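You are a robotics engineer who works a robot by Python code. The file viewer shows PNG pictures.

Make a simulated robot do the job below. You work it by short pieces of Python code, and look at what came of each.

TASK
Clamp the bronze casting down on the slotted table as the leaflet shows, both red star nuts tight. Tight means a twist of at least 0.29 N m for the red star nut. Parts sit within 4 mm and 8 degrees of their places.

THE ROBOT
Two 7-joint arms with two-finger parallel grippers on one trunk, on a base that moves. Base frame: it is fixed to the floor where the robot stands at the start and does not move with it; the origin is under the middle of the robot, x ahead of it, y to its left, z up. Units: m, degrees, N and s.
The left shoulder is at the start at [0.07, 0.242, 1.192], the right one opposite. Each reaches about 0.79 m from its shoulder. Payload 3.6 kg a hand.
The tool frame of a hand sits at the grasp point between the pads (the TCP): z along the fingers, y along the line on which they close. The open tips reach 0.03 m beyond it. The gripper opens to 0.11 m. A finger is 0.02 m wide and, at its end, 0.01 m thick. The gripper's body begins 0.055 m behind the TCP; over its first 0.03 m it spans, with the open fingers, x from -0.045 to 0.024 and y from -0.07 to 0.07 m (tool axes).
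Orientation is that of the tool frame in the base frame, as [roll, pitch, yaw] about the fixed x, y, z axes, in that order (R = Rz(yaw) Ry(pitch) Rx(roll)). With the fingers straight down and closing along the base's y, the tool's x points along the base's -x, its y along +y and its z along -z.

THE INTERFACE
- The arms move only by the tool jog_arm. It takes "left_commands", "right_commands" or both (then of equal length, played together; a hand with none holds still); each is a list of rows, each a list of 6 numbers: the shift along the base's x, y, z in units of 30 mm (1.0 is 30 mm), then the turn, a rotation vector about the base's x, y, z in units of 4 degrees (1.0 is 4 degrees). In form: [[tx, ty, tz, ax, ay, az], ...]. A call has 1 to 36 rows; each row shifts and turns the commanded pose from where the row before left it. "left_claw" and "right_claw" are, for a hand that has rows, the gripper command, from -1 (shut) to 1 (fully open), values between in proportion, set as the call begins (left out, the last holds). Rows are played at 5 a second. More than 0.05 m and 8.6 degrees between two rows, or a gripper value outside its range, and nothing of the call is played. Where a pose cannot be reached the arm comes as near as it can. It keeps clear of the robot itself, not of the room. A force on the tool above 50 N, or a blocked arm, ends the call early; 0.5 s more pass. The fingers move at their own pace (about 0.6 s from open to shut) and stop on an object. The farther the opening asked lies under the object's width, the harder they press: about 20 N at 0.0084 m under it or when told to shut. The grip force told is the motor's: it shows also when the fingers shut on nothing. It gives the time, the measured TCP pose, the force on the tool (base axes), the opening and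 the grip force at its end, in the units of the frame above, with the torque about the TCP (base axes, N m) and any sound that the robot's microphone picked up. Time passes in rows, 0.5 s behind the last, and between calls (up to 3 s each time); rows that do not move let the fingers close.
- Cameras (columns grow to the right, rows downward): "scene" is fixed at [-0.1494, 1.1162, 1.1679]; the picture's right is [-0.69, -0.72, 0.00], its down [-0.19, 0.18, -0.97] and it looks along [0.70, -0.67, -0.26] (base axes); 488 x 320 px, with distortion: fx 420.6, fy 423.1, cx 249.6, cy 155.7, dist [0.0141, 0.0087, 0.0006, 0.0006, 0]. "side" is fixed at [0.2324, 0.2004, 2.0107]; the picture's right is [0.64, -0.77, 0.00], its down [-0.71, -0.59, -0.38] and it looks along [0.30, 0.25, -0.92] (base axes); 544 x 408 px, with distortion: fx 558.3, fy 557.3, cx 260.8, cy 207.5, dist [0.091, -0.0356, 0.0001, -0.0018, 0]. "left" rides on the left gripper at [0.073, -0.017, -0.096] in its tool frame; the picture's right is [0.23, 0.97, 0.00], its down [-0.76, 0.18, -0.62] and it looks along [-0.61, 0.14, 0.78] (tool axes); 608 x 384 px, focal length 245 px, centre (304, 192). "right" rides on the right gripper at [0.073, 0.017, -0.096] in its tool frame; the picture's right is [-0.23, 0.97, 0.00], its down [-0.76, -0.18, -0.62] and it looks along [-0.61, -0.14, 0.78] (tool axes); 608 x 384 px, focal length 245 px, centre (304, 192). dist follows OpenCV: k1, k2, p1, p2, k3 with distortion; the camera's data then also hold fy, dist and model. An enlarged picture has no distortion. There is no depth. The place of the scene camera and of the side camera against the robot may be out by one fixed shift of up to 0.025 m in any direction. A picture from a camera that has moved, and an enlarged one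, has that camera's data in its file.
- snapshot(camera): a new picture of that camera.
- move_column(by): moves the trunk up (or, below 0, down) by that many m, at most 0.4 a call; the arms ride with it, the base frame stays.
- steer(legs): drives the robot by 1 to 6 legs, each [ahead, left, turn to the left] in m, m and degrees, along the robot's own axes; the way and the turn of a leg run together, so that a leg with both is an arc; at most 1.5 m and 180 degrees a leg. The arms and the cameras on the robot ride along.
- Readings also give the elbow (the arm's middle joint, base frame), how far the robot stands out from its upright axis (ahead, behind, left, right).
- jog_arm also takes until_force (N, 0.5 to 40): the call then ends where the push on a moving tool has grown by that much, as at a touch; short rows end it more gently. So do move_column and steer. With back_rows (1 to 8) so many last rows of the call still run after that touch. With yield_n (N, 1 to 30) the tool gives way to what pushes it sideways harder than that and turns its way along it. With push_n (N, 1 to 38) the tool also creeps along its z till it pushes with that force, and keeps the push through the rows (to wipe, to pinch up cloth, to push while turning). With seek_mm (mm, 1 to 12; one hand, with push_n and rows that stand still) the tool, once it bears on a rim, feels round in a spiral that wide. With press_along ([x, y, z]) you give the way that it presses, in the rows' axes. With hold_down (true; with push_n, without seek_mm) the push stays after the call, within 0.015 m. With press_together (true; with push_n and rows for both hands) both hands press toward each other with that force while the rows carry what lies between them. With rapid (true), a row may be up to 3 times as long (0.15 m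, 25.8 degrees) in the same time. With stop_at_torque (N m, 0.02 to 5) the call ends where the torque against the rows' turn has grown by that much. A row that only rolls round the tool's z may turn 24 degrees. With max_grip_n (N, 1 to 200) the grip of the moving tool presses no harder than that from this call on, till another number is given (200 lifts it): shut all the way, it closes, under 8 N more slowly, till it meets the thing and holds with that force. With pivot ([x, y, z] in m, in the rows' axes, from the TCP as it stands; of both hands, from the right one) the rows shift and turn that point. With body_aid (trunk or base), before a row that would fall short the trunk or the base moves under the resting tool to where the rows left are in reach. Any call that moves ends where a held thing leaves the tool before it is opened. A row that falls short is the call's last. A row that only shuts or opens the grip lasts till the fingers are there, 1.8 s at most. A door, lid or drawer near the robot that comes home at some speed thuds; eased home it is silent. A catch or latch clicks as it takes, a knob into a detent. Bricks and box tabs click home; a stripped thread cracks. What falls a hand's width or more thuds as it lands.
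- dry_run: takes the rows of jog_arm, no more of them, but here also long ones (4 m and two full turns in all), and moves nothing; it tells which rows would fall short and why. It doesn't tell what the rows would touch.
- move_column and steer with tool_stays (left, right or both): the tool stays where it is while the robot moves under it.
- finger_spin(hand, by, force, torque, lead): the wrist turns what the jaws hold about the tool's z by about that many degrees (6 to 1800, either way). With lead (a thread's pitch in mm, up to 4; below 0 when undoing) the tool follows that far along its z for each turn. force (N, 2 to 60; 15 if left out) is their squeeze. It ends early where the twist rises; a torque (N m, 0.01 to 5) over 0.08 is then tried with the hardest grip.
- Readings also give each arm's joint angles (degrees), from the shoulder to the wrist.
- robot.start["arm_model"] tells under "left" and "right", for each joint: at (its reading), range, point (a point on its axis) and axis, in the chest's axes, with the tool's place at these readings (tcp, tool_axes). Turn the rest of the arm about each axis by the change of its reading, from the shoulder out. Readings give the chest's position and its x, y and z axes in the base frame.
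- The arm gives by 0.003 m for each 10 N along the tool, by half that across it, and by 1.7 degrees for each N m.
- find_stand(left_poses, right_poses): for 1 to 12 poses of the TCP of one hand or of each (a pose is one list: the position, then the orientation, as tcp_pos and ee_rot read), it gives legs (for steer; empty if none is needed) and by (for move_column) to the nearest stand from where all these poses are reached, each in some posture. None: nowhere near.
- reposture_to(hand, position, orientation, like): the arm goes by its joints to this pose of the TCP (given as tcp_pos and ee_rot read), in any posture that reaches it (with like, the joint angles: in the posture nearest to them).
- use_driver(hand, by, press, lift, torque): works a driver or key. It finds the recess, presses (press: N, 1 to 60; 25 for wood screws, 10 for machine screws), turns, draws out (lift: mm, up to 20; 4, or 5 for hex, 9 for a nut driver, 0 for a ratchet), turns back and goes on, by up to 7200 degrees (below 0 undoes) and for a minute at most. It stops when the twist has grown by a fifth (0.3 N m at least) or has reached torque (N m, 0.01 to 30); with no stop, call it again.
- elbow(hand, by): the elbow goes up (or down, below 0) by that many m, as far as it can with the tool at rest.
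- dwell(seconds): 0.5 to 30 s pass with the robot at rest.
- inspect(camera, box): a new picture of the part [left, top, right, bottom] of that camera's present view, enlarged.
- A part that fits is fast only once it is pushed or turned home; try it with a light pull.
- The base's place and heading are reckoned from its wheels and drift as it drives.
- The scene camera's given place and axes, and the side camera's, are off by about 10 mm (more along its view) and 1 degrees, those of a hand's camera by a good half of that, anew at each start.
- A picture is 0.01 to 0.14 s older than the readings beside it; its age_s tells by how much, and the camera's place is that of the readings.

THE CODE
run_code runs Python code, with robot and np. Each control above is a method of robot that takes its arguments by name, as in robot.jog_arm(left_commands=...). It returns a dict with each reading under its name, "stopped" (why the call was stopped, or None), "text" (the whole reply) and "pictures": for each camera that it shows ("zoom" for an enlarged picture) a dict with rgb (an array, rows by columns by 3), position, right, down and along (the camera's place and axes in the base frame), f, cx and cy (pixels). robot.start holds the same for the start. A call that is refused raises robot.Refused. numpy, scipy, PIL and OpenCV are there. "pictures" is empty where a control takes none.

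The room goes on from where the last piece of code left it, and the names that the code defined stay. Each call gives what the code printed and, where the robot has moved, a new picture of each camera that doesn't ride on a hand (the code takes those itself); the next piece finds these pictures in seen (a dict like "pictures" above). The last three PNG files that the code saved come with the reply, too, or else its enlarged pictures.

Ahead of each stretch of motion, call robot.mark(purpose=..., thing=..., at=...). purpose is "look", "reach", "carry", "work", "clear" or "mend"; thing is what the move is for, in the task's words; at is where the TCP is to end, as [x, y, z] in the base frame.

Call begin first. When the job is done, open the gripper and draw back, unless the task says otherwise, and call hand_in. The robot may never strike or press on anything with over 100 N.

Request:
begin()

```text
The code runs in /workdir/runs/start0.
time: 0.0
left_tcp_pos: [0.3631, 0.3969, 1.1184]
left_ee_rot: [-179.9, 0.1, -179.8]
left_ft_force: [0.0, 0.9, 0.5]
left_wrist_torque: [0.01, -0.01, -0.01]
left_finger_gap: 0.1101
left_grasp_force: 0.1
left_joint angles: [84.4, 81.0, -51.4, 120.1, 161.4, -148.0, 100.8]
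left_elbow: [0.1443, 0.5463, 1.193]
right_tcp_pos: [0.4157, -0.3292, 1.0799]
right_ee_rot: [-180.0, 0.0, 179.9]
right_ft_force: [0.3, -0.2, 0.4]
right_wrist_torque: [0.01, -0.01, -0.01]
right_finger_gap: 0.1099
right_grasp_force: 0.1
right_joint angles: [122.3, 68.7, -103.4, 116.8, -116.7, 115.8, -171.0]
right_elbow: [0.2008, -0.5214, 1.2454]
trunk travel left (down, up): [-0.308, 0.455]
robot x, y, heading: [0.0052, -0.0026, 0.1]
stands out: [0.469, 0.27, 0.616, 0.591]
chest position: [0.0516, -0.0004, 1.1942]
chest axes: [[0.99, 0.0, -0.1409], [0.0, 1.0, 0.0], [0.1409, 0.0, 0.99]]
at 0 s; pictures: scene, side
```

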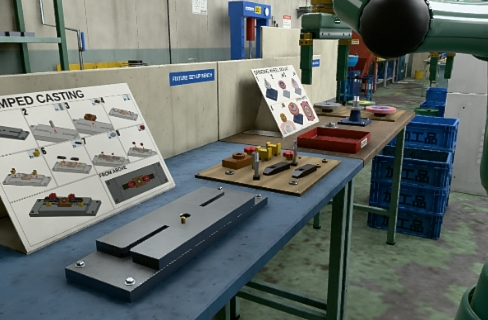

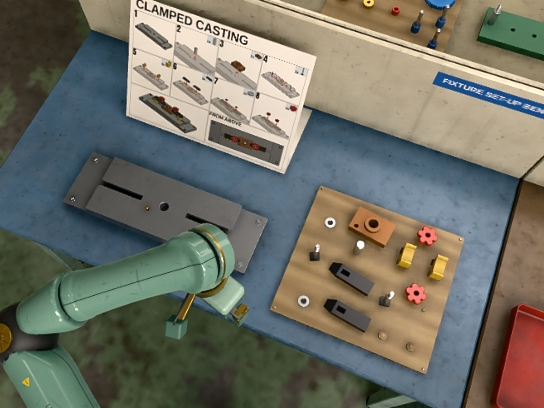

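```python
from PIL import Image
import os
def save(p,name):
    Image.fromarray(np.asarray(p['rgb']).astype(np.uint8)).save(name)
r=robot.inspect(camera='side',box=[115,0,325,180]); print(r['text']); save(r['pictures']['zoom'],'a.png'); print(r['pictures']['zoom']['rgb'].shape)
r=robot.inspect(camera='scene',box=[0,75,185,255]); save(r['pictures']['zoom'],'b.png')
r=robot.inspect(camera='side',box=[265,175,475,385]); save(r['pictures']['zoom'],'c.png')
print(robot.start.keys()); print(robot.start['arm_model'])
```

```text
2.30 times; it has an f, cx and cy of its own
(410, 544, 3)
dict_keys(['stopped', 'text', 'time', 'left_tcp_pos', 'left_ee_rot', 'left_ft_force', 'left_wrist_torque', 'left_finger_gap', 'left_grasp_force', 'left_joint angles', 'left_elbow', 'right_tcp_pos', 'right_ee_rot', 'right_ft_force', 'right_wrist_torque', 'right_finger_gap', 'right_grasp_force', 'right_joint angles', 'right_elbow', 'trunk travel left (down, up)', 'robot x, y, heading', 'stands out', 'chest position', 'chest axes', 'pictures', 'arm_model'])
{'left': {'at': [84.43, 80.98, -51.41, 120.05, 161.44, -147.99, 100.84], 'range': [[-66.0, 170.0], [-23.0, 147.0], [-147.0, 147.0], [2.0, 144.0], [-164.0, 164.0], [-164.0, 164.0], [-172.0, 172.0]], 'point': [[0.0195, 0.1736, 0.0002], [0.0195, 0.2417, 0.0002], [0.0341, 0.3341, -0.0012], [0.0923, 0.5462, 0.0114], [0.1672, 0.514, 0.0633], [0.2924, 0.3964, 0.1573], [0.3001, 0.3964, 0.1029]], 'axis': [[0.0, -1.0, 0.0], [0.0966, 0.0, 0.9953], [-0.156, -0.9876, 0.0151], [0.5376, -0.0977, -0.8375], [-0.6391, 0.6007, -0.4803], [-0.9126, 0.162, 0.3755], [-0.1407, -0.0001, 0.9901]], 'slides': [False, False, False, False, False, False, False], 'tcp': [0.3191, 0.3964, -0.0308], 'tool_axes': [[-0.9901, -0.0009, -0.1407], [-0.0009, 1.0, 0.0], [0.1407, 0.0001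, -0.9901]]}, 'right': {'at': [122.34, 68.73, -103.44, 116.8, -116.65, 115.78, -170.98], 'range': [[-66.0, 170.0], [-23.0, 147.0], [-147.0, 147.0], [2.0, 144.0], [-164.0, 164.0], [-164.0, 164.0], [-172.0, 172.0]], 'point': [[0.0195, -0.1737, 0.0002], [0.0195, -0.2417, 0.0002], [0.0481, -0.329, 0.0184], [0.141, -0.5222, 0.0692], [0.2212, -0.4741, 0.0938], [0.3497, -0.3301, 0.1271], [0.3574, -0.3301, 0.0727]], 'axis': [[0.0, -1.0, 0.0], [0.5353, 0.0, -0.8446], [0.3064, -0.9319, 0.1942], [-0.3378, 0.0843, 0.9374], [0.6562, 0.7351, 0.1704], [-0.0628, 0.8555, -0.5139], [0.141, 0.0003, -0.99]], 'slides': [False, False, False, False, False, False, False], 'tcp': [0.3765, -0.33, -0.061], 'tool_axes': [[-0.99, 0.0013, -0.141], [0.0012, 1.0, 0.0005], [0.141, 0.0003, -0.99]]}}
at 0 s; pictures: a.png, b.png, c.png
```

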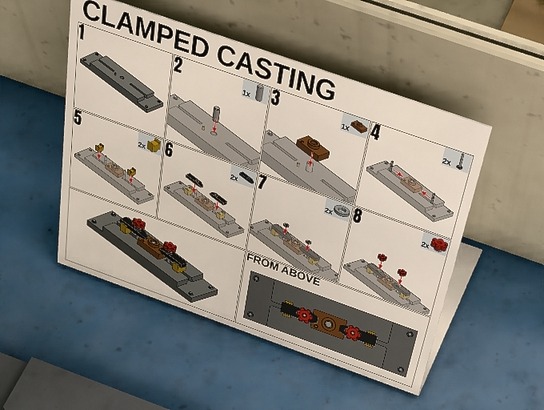

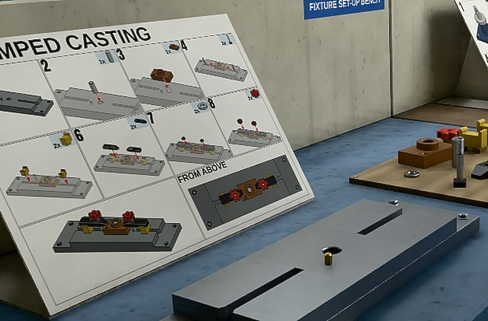

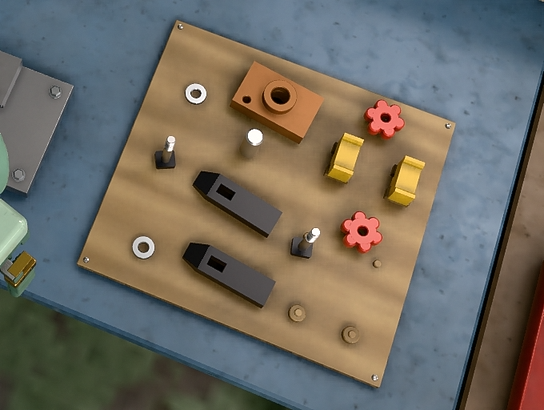

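```python
def Z(cam,box,name=None,scale=1):
    r=robot.inspect(camera=cam,box=[int(b) for b in box]); p=r['pictures']['zoom']
    if name:
        im=Image.fromarray(np.asarray(p['rgb']).astype(np.uint8))
        if scale!=1: im=im.resize((int(im.width*scale),int(im.height*scale)),Image.LANCZOS)
        im.save(name)
    return p
Z('side',[165,20,265,95],'a.png',2)
Z('side',[235,35,325,103],'b.png',2)
Z('side',[125,50,215,118],'c.png',2)
```

```text
at 0 s; pictures: a.png, b.png, c.png
```

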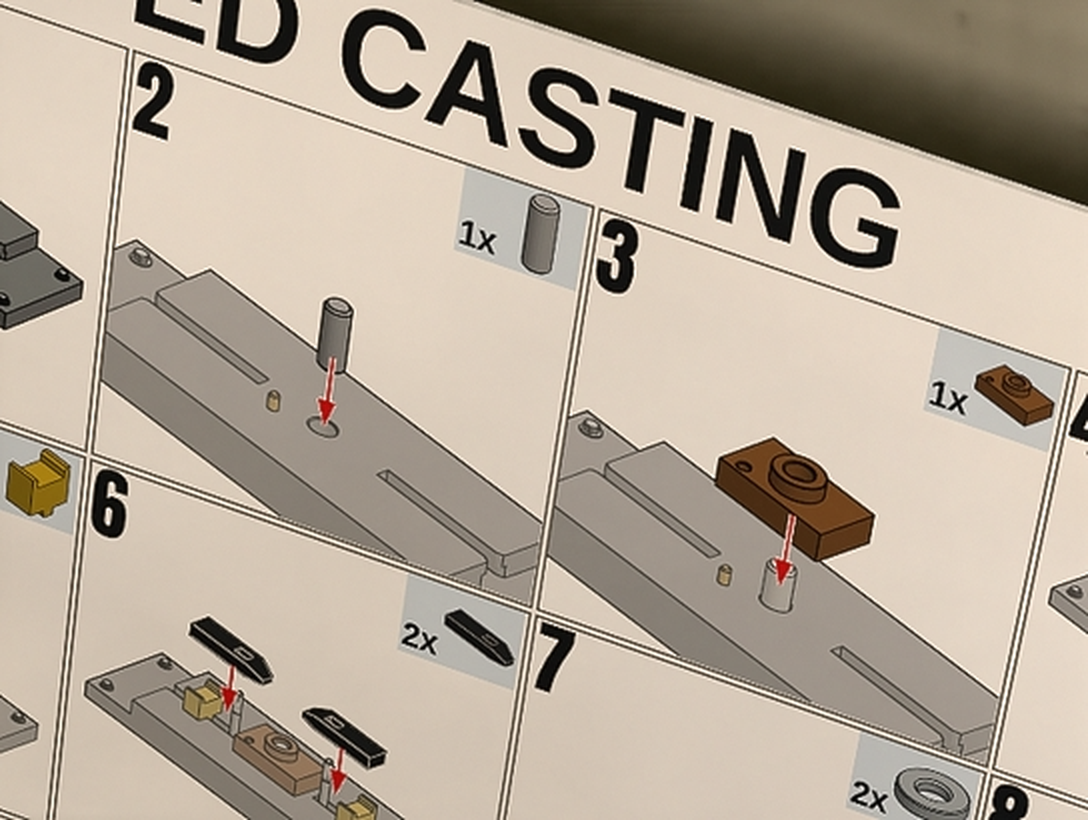

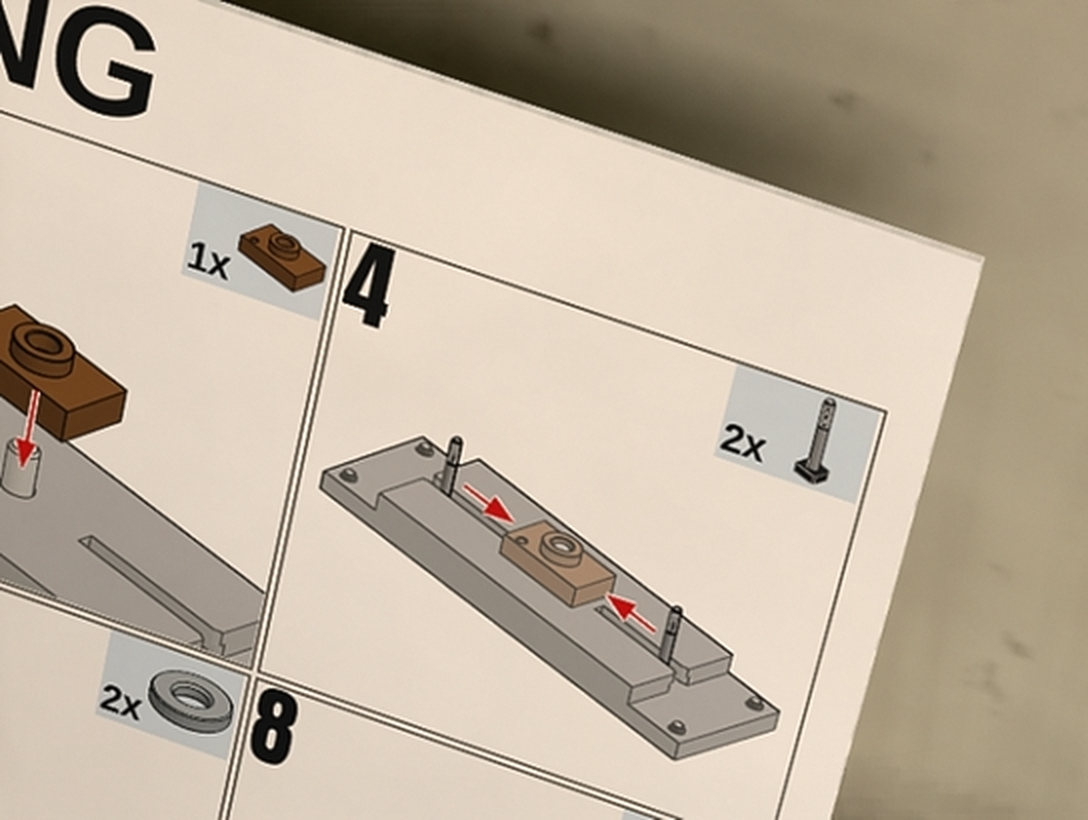

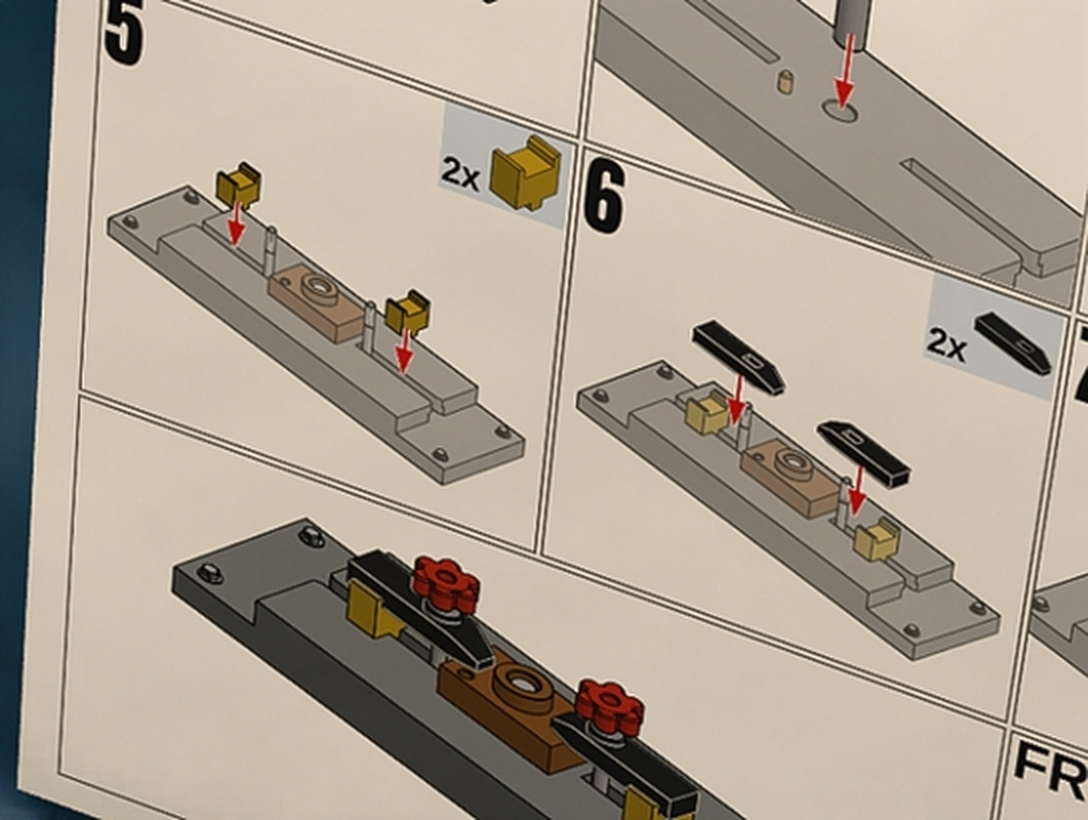

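```python
Z('side',[205,80,305,150],'a.png',2)
Z('side',[200,110,290,178],'b.png',2)
Z('side',[125,80,215,148],'c.png',2)
```

```text
at 0 s; pictures: a.png, b.png, c.png
```

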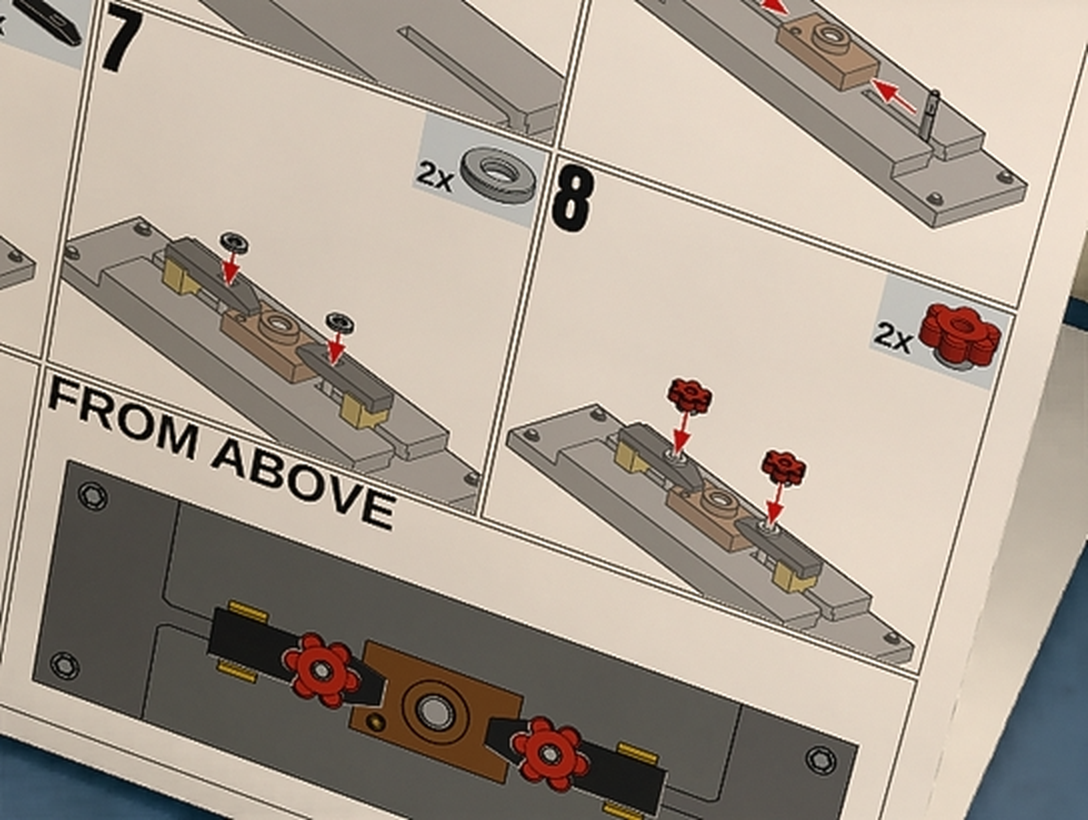

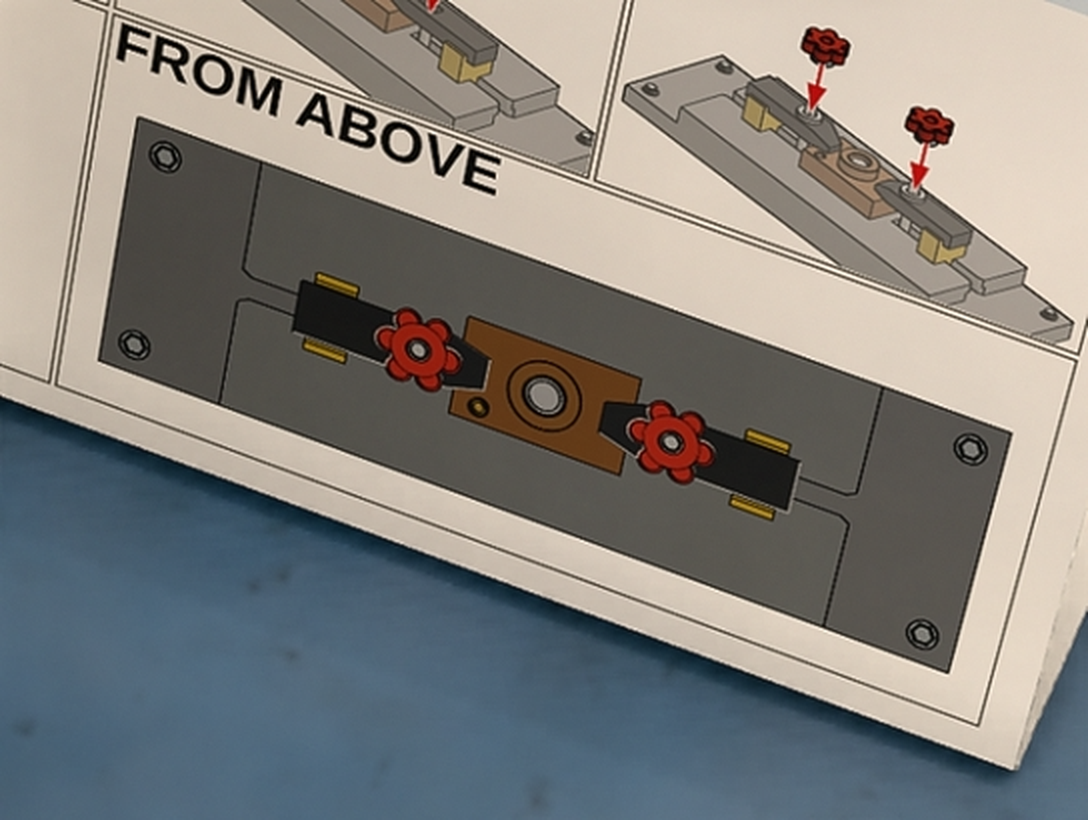

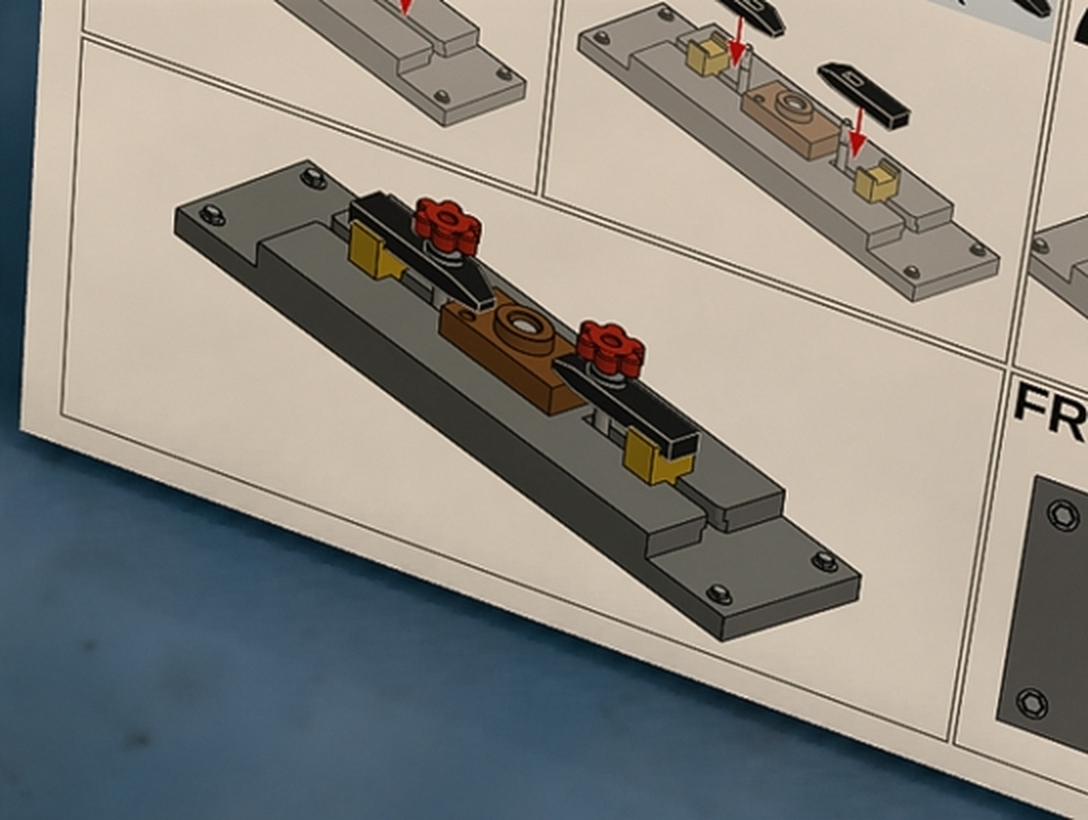

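```python
S={}
S['s1']=Z('side',[300,200,400,275],'a.png',2)
S['s2']=Z('side',[370,215,470,315],'b.png',2)
S['s3']=Z('side',[290,255,400,340],'c.png',2)
for k,v in S.items(): print({a:b for a,b in v.items() if a!='rgb'})
for k,v in robot.start['pictures'].items(): print(k,{a:b for a,b in v.items() if a!='rgb'})
```

```text
{'position': array([0.2324, 0.2004, 2.0107]), 'right': array([ 0.6374, -0.7705,  0.    ]), 'down': array([-0.7112, -0.5884, -0.3846]), 'along': array([ 0.2963,  0.2452, -0.9231]), 'f': 3047.4, 'cx': -213.1, 'cy': 40.9, 'age_s': 0.068}
{'position': array([0.2324, 0.2004, 2.0107]), 'right': array([ 0.6374, -0.7705,  0.    ]), 'down': array([-0.7112, -0.5884, -0.3846]), 'along': array([ 0.2963,  0.2452, -0.9231]), 'f': 2295.0, 'cx': -377.1, 'cy': -30.7, 'age_s': 0.068}
{'position': array([0.2324, 0.2004, 2.0107]), 'right': array([ 0.6374, -0.7705,  0.    ]), 'down': array([-0.7112, -0.5884, -0.3846]), 'along': array([ 0.2963,  0.2452, -0.9231]), 'f': 2697.3, 'cx': -133.1, 'cy': -228.7, 'age_s': 0.068}
scene {'position': array([-0.1494,  1.1162,  1.1679]), 'right': array([-0.6936, -0.7203,  0.    ]), 'down': array([-0.1857,  0.1788, -0.9662]), 'along': array([ 0.696 , -0.6702, -0.2578]), 'f': 420.6, 'cx': 249.6, 'cy': 155.7, 'fy': 423.1, 'dist': array([0.0141, 0.0087, 0.0006, 0.0006, 0.    ]), 'model': 'radial', 'age_s': 0.08}
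right {'position': array([ 0.3437, -0.3131,  1.1771]), 'right': array([ 2.279e-01,  9.736e-01, -5.000e-04]), 'down': array([ 0.7618, -0.178 ,  0.6229]), 'along': array([ 0.6064, -0.1423, -0.7823]), 'f': 245.4, 'cx': 304.0, 'cy': 192.0, 'age_s': 0.094}
left {'position': array([0.29  , 0.3805, 1.214 ]), 'right': array([-2.279e-01,  9.737e-01,  6.000e-04]), 'down': array([0.7621, 0.178 , 0.6225]), 'along': array([ 0.606 ,  0.1423, -0.7826]), 'f': 245.4, 'cx': 304.0, 'cy': 192.0, 'age_s': 0.084}
side {'position': array([0.2324, 0.2004, 2.0107]), 'right': array([ 0.6374, -0.7705,  0.    ]), 'down': array([-0.7112, -0.5884, -0.3846]), 'along': array([ 0.2963,  0.2452, -0.9231]), 'f': 558.3, 'cx': 260.8, 'cy': 207.5, 'fy': 557.3, 'dist': array([ 0.091 , -0.0356,  0.0001, -0.0018,  0.    ]), 'model': 'radial', 'age_s': 0.068}
at 0 s; pictures: a.png, b.png, c.png
```

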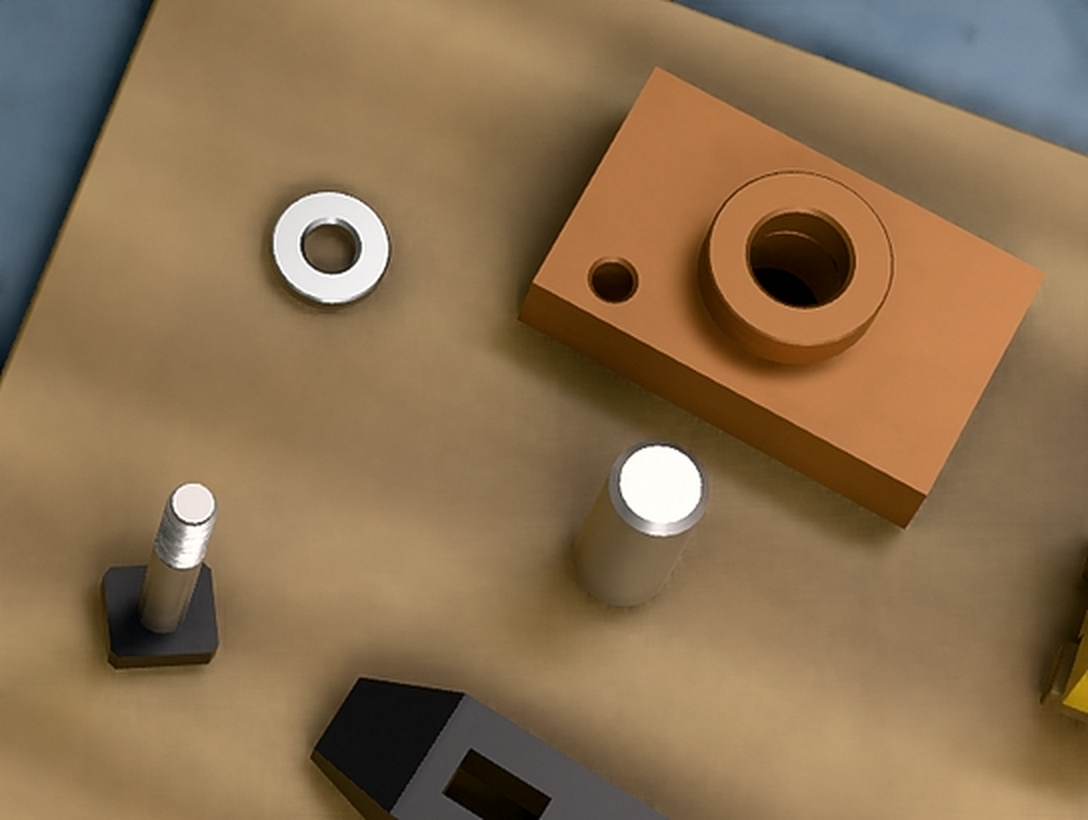

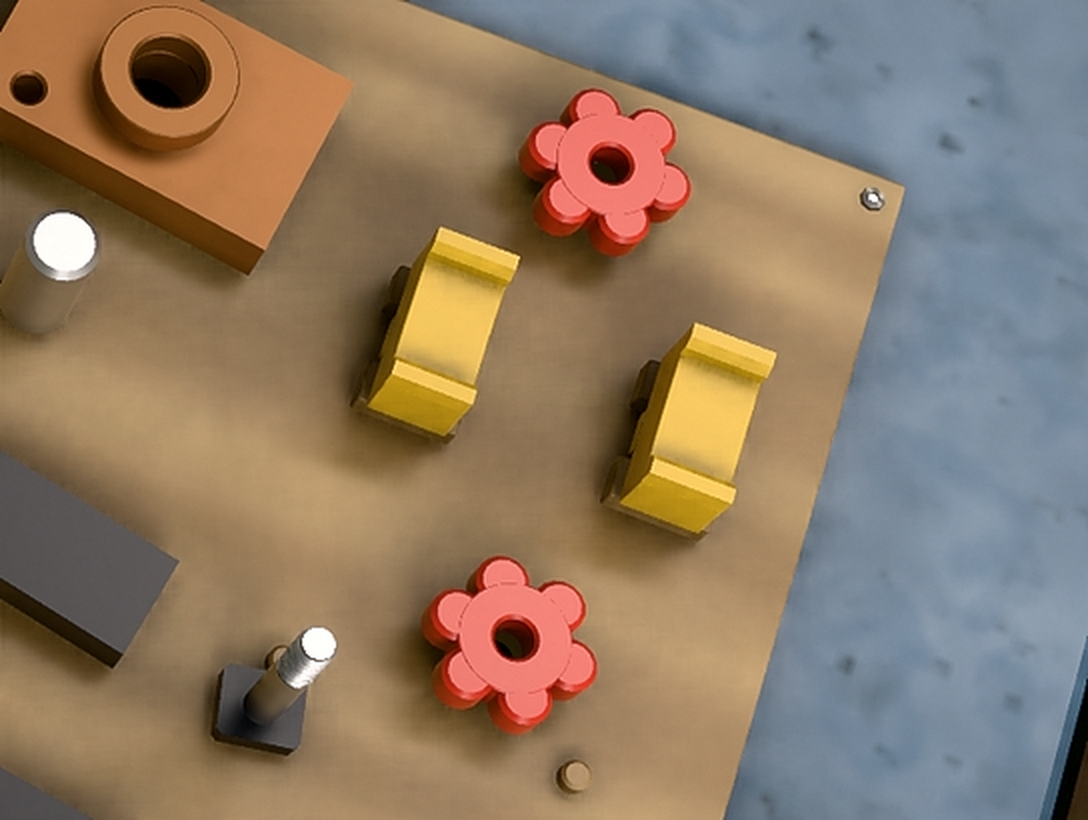

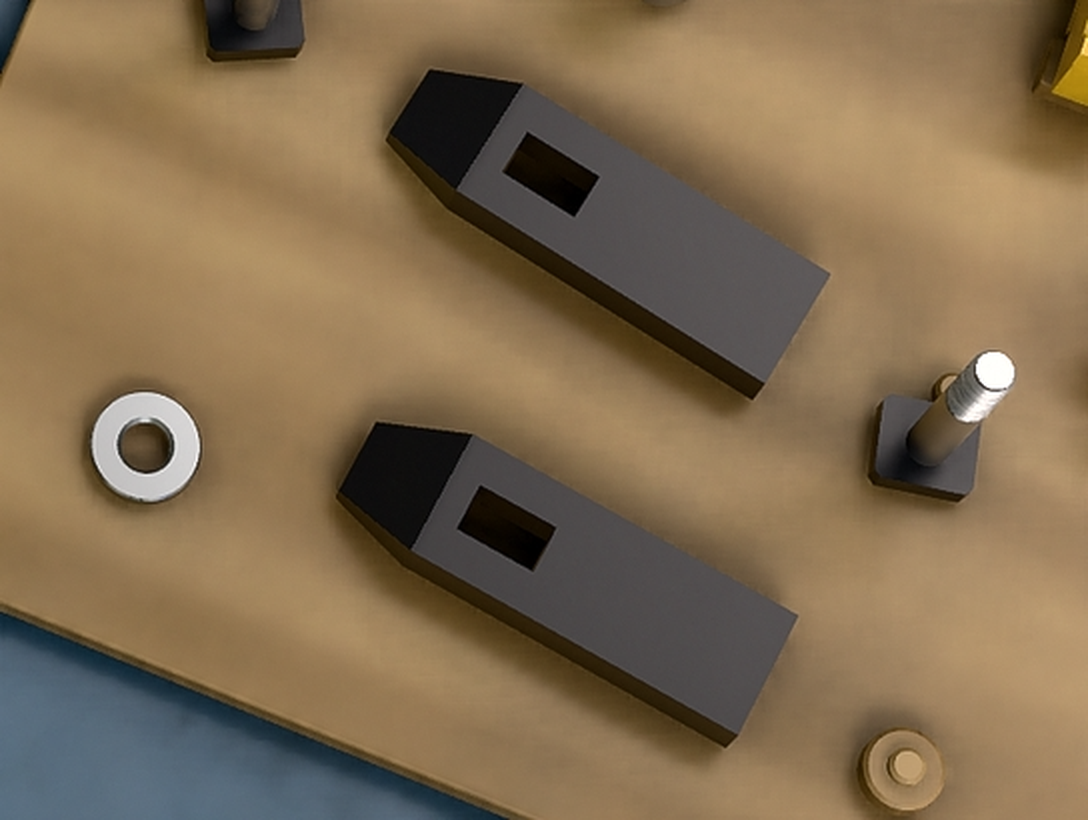

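```python
S['c1']=Z('scene',[205,130,290,190],'a.png',2)
S['c2']=Z('scene',[255,130,345,198],'b.png',2)
S['c3']=Z('scene',[55,175,275,315],'c.png',2)
```

```text
at 0 s; pictures: a.png, b.png, c.png
```

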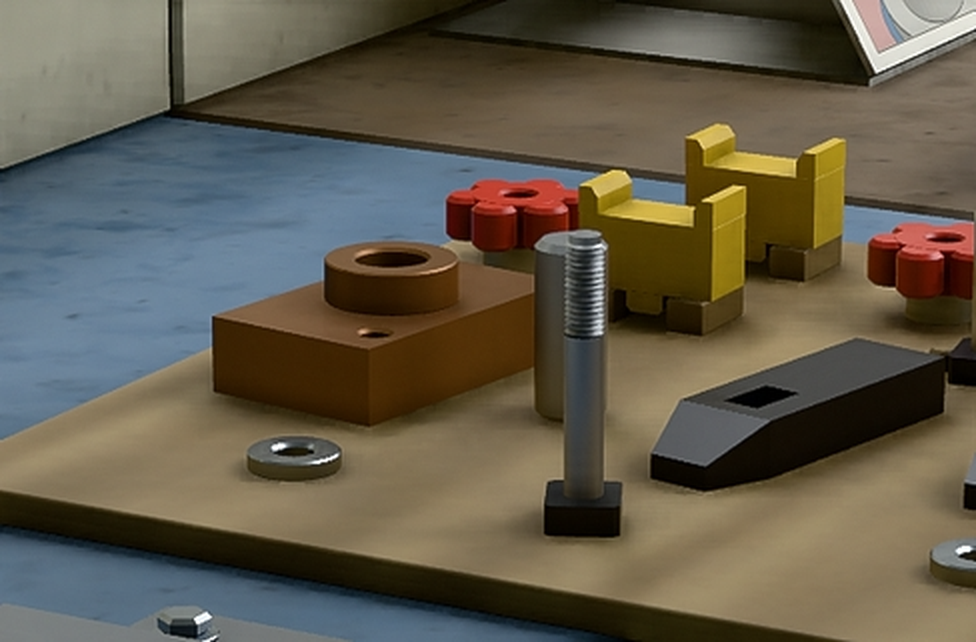

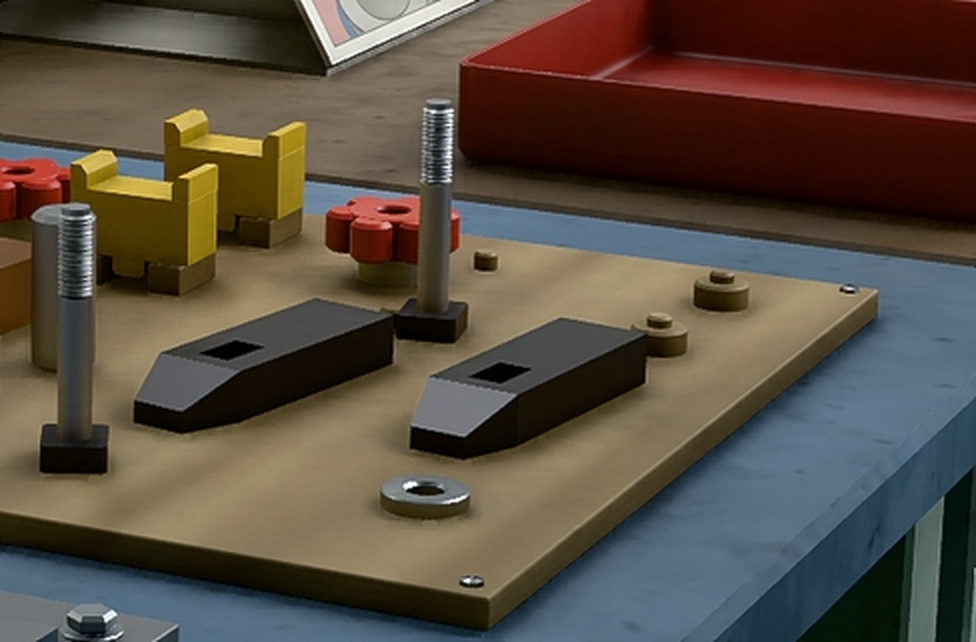

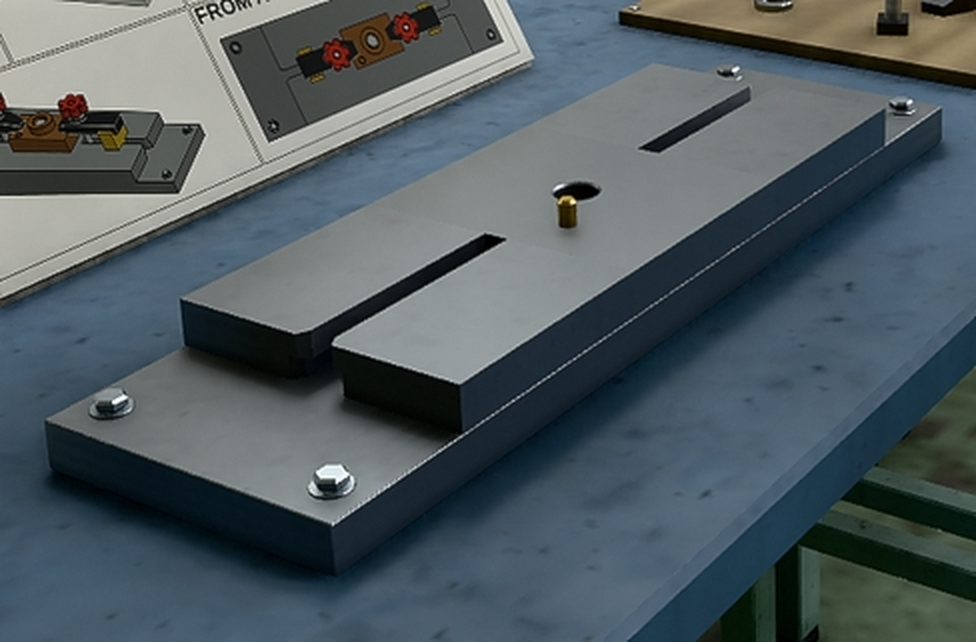

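```python
S['s4']=Z('side',[55,140,275,285],'a.png',2)
def snap(cam,name=None,scale=1):
    r=robot.snapshot(camera=cam); p=r['pictures'][cam]
    if name:
        im=Image.fromarray(np.asarray(p['rgb']).astype(np.uint8))
        if scale!=1: im=im.resize((int(im.width*scale),int(im.height*scale)),Image.LANCZOS)
        im.save(name)
    return p
S['l0']=snap('left','b.png',2); S['r0']=snap('right','c.png',2)
print({a:b for a,b in S['l0'].items() if a!='rgb'})
```

```text
{'position': array([0.29  , 0.3805, 1.214 ]), 'right': array([-2.279e-01,  9.737e-01,  6.000e-04]), 'down': array([0.7621, 0.178 , 0.6225]), 'along': array([ 0.606 ,  0.1423, -0.7826]), 'f': 245.4, 'cx': 304.0, 'cy': 192.0, 'age_s': 0.084}
at 0 s; pictures: a.png, b.png, c.png
```

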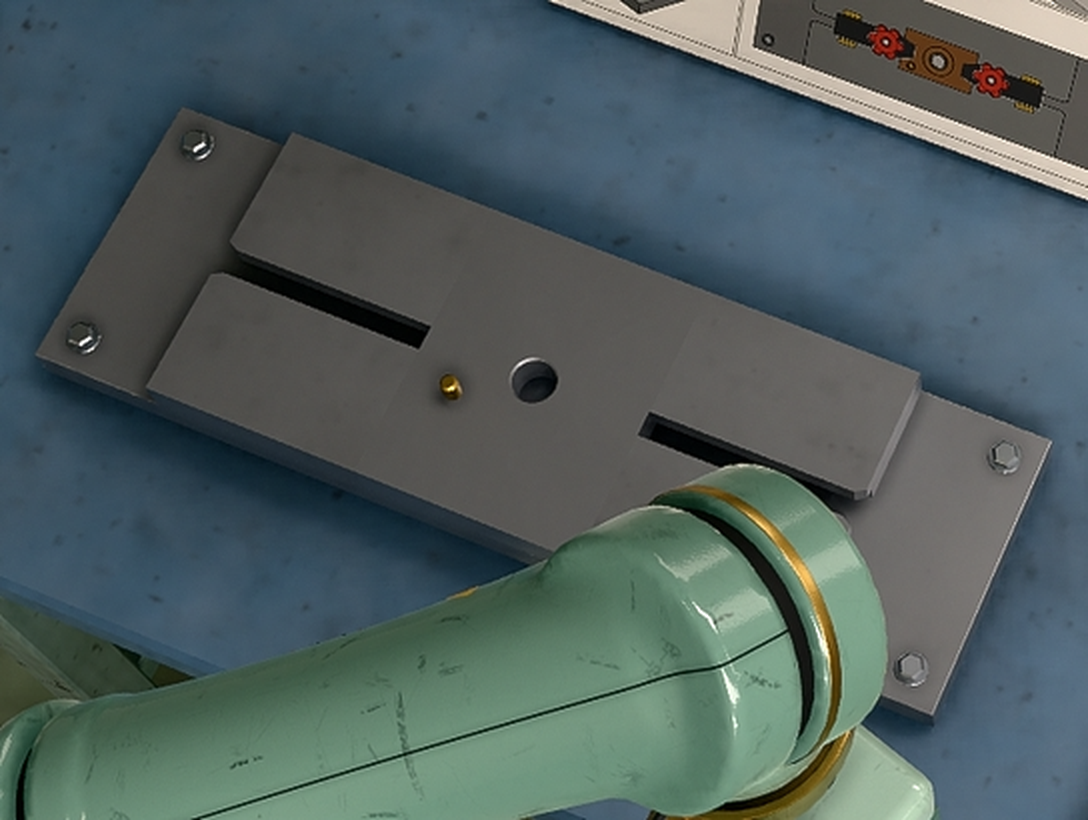

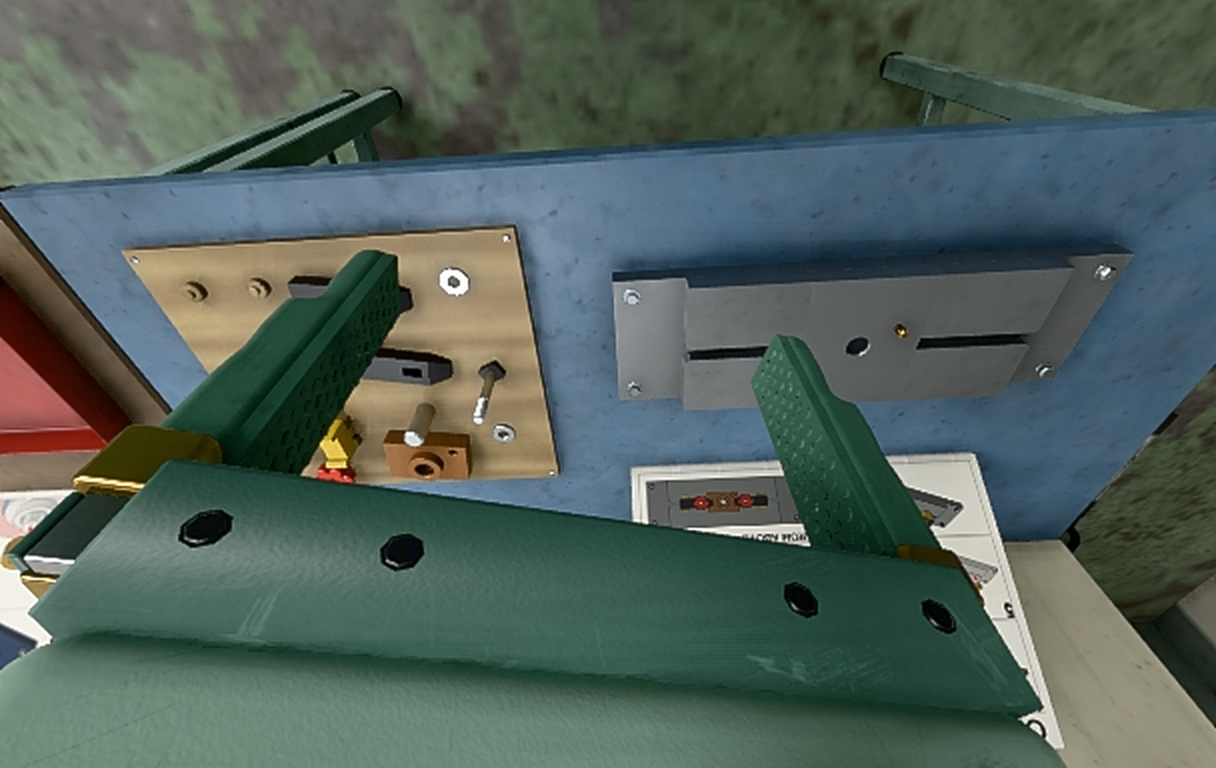

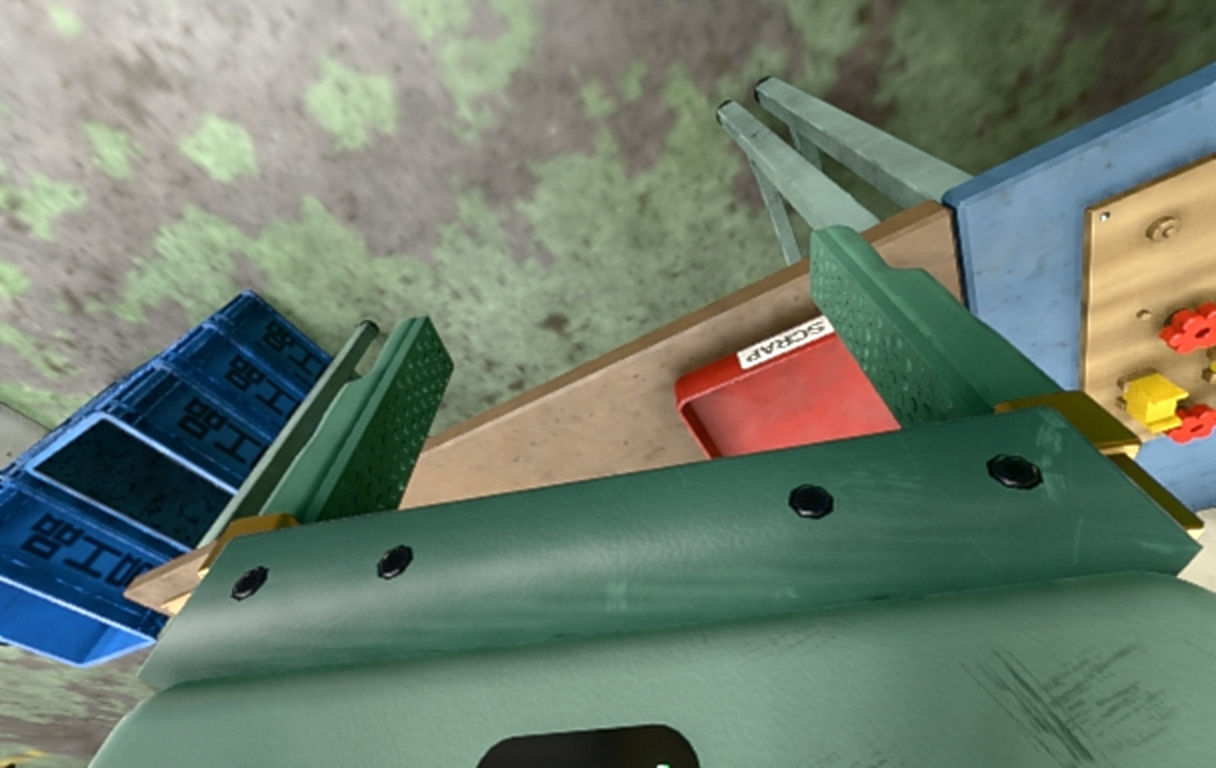

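```python
S['l1']=Z('left',[295,110,440,215],'a.png',2)
S['l2']=Z('left',[410,105,575,215],'b.png',2)
S['l3']=Z('left',[140,105,300,250],'c.png',2)
for k in ['l1','l2','l3']: print(S[k]['rgb'].shape,{a:b for a,b in S[k].items() if a!='rgb'})
```

```text
(384, 608, 3) {'position': array([0.29  , 0.3805, 1.214 ]), 'right': array([-2.279e-01,  9.737e-01,  6.000e-04]), 'down': array([0.7621, 0.178 , 0.6225]), 'along': array([ 0.606 ,  0.1423, -0.7826]), 'f': 897.5, 'cx': 71.8, 'cy': 299.9, 'age_s': 0.084}
(384, 608, 3) {'position': array([0.29  , 0.3805, 1.214 ]), 'right': array([-2.279e-01,  9.737e-01,  6.000e-04]), 'down': array([0.7621, 0.178 , 0.6225]), 'along': array([ 0.606 ,  0.1423, -0.7826]), 'f': 856.7, 'cx': -354.0, 'cy': 303.7, 'age_s': 0.084}
(384, 608, 3) {'position': array([0.29  , 0.3805, 1.214 ]), 'right': array([-2.279e-01,  9.737e-01,  6.000e-04]), 'down': array([0.7621, 0.178 , 0.6225]), 'along': array([ 0.606 ,  0.1423, -0.7826]), 'f': 649.9, 'cx': 526.5, 'cy': 230.4, 'age_s': 0.084}
at 0 s; pictures: a.png, b.png, c.png
```

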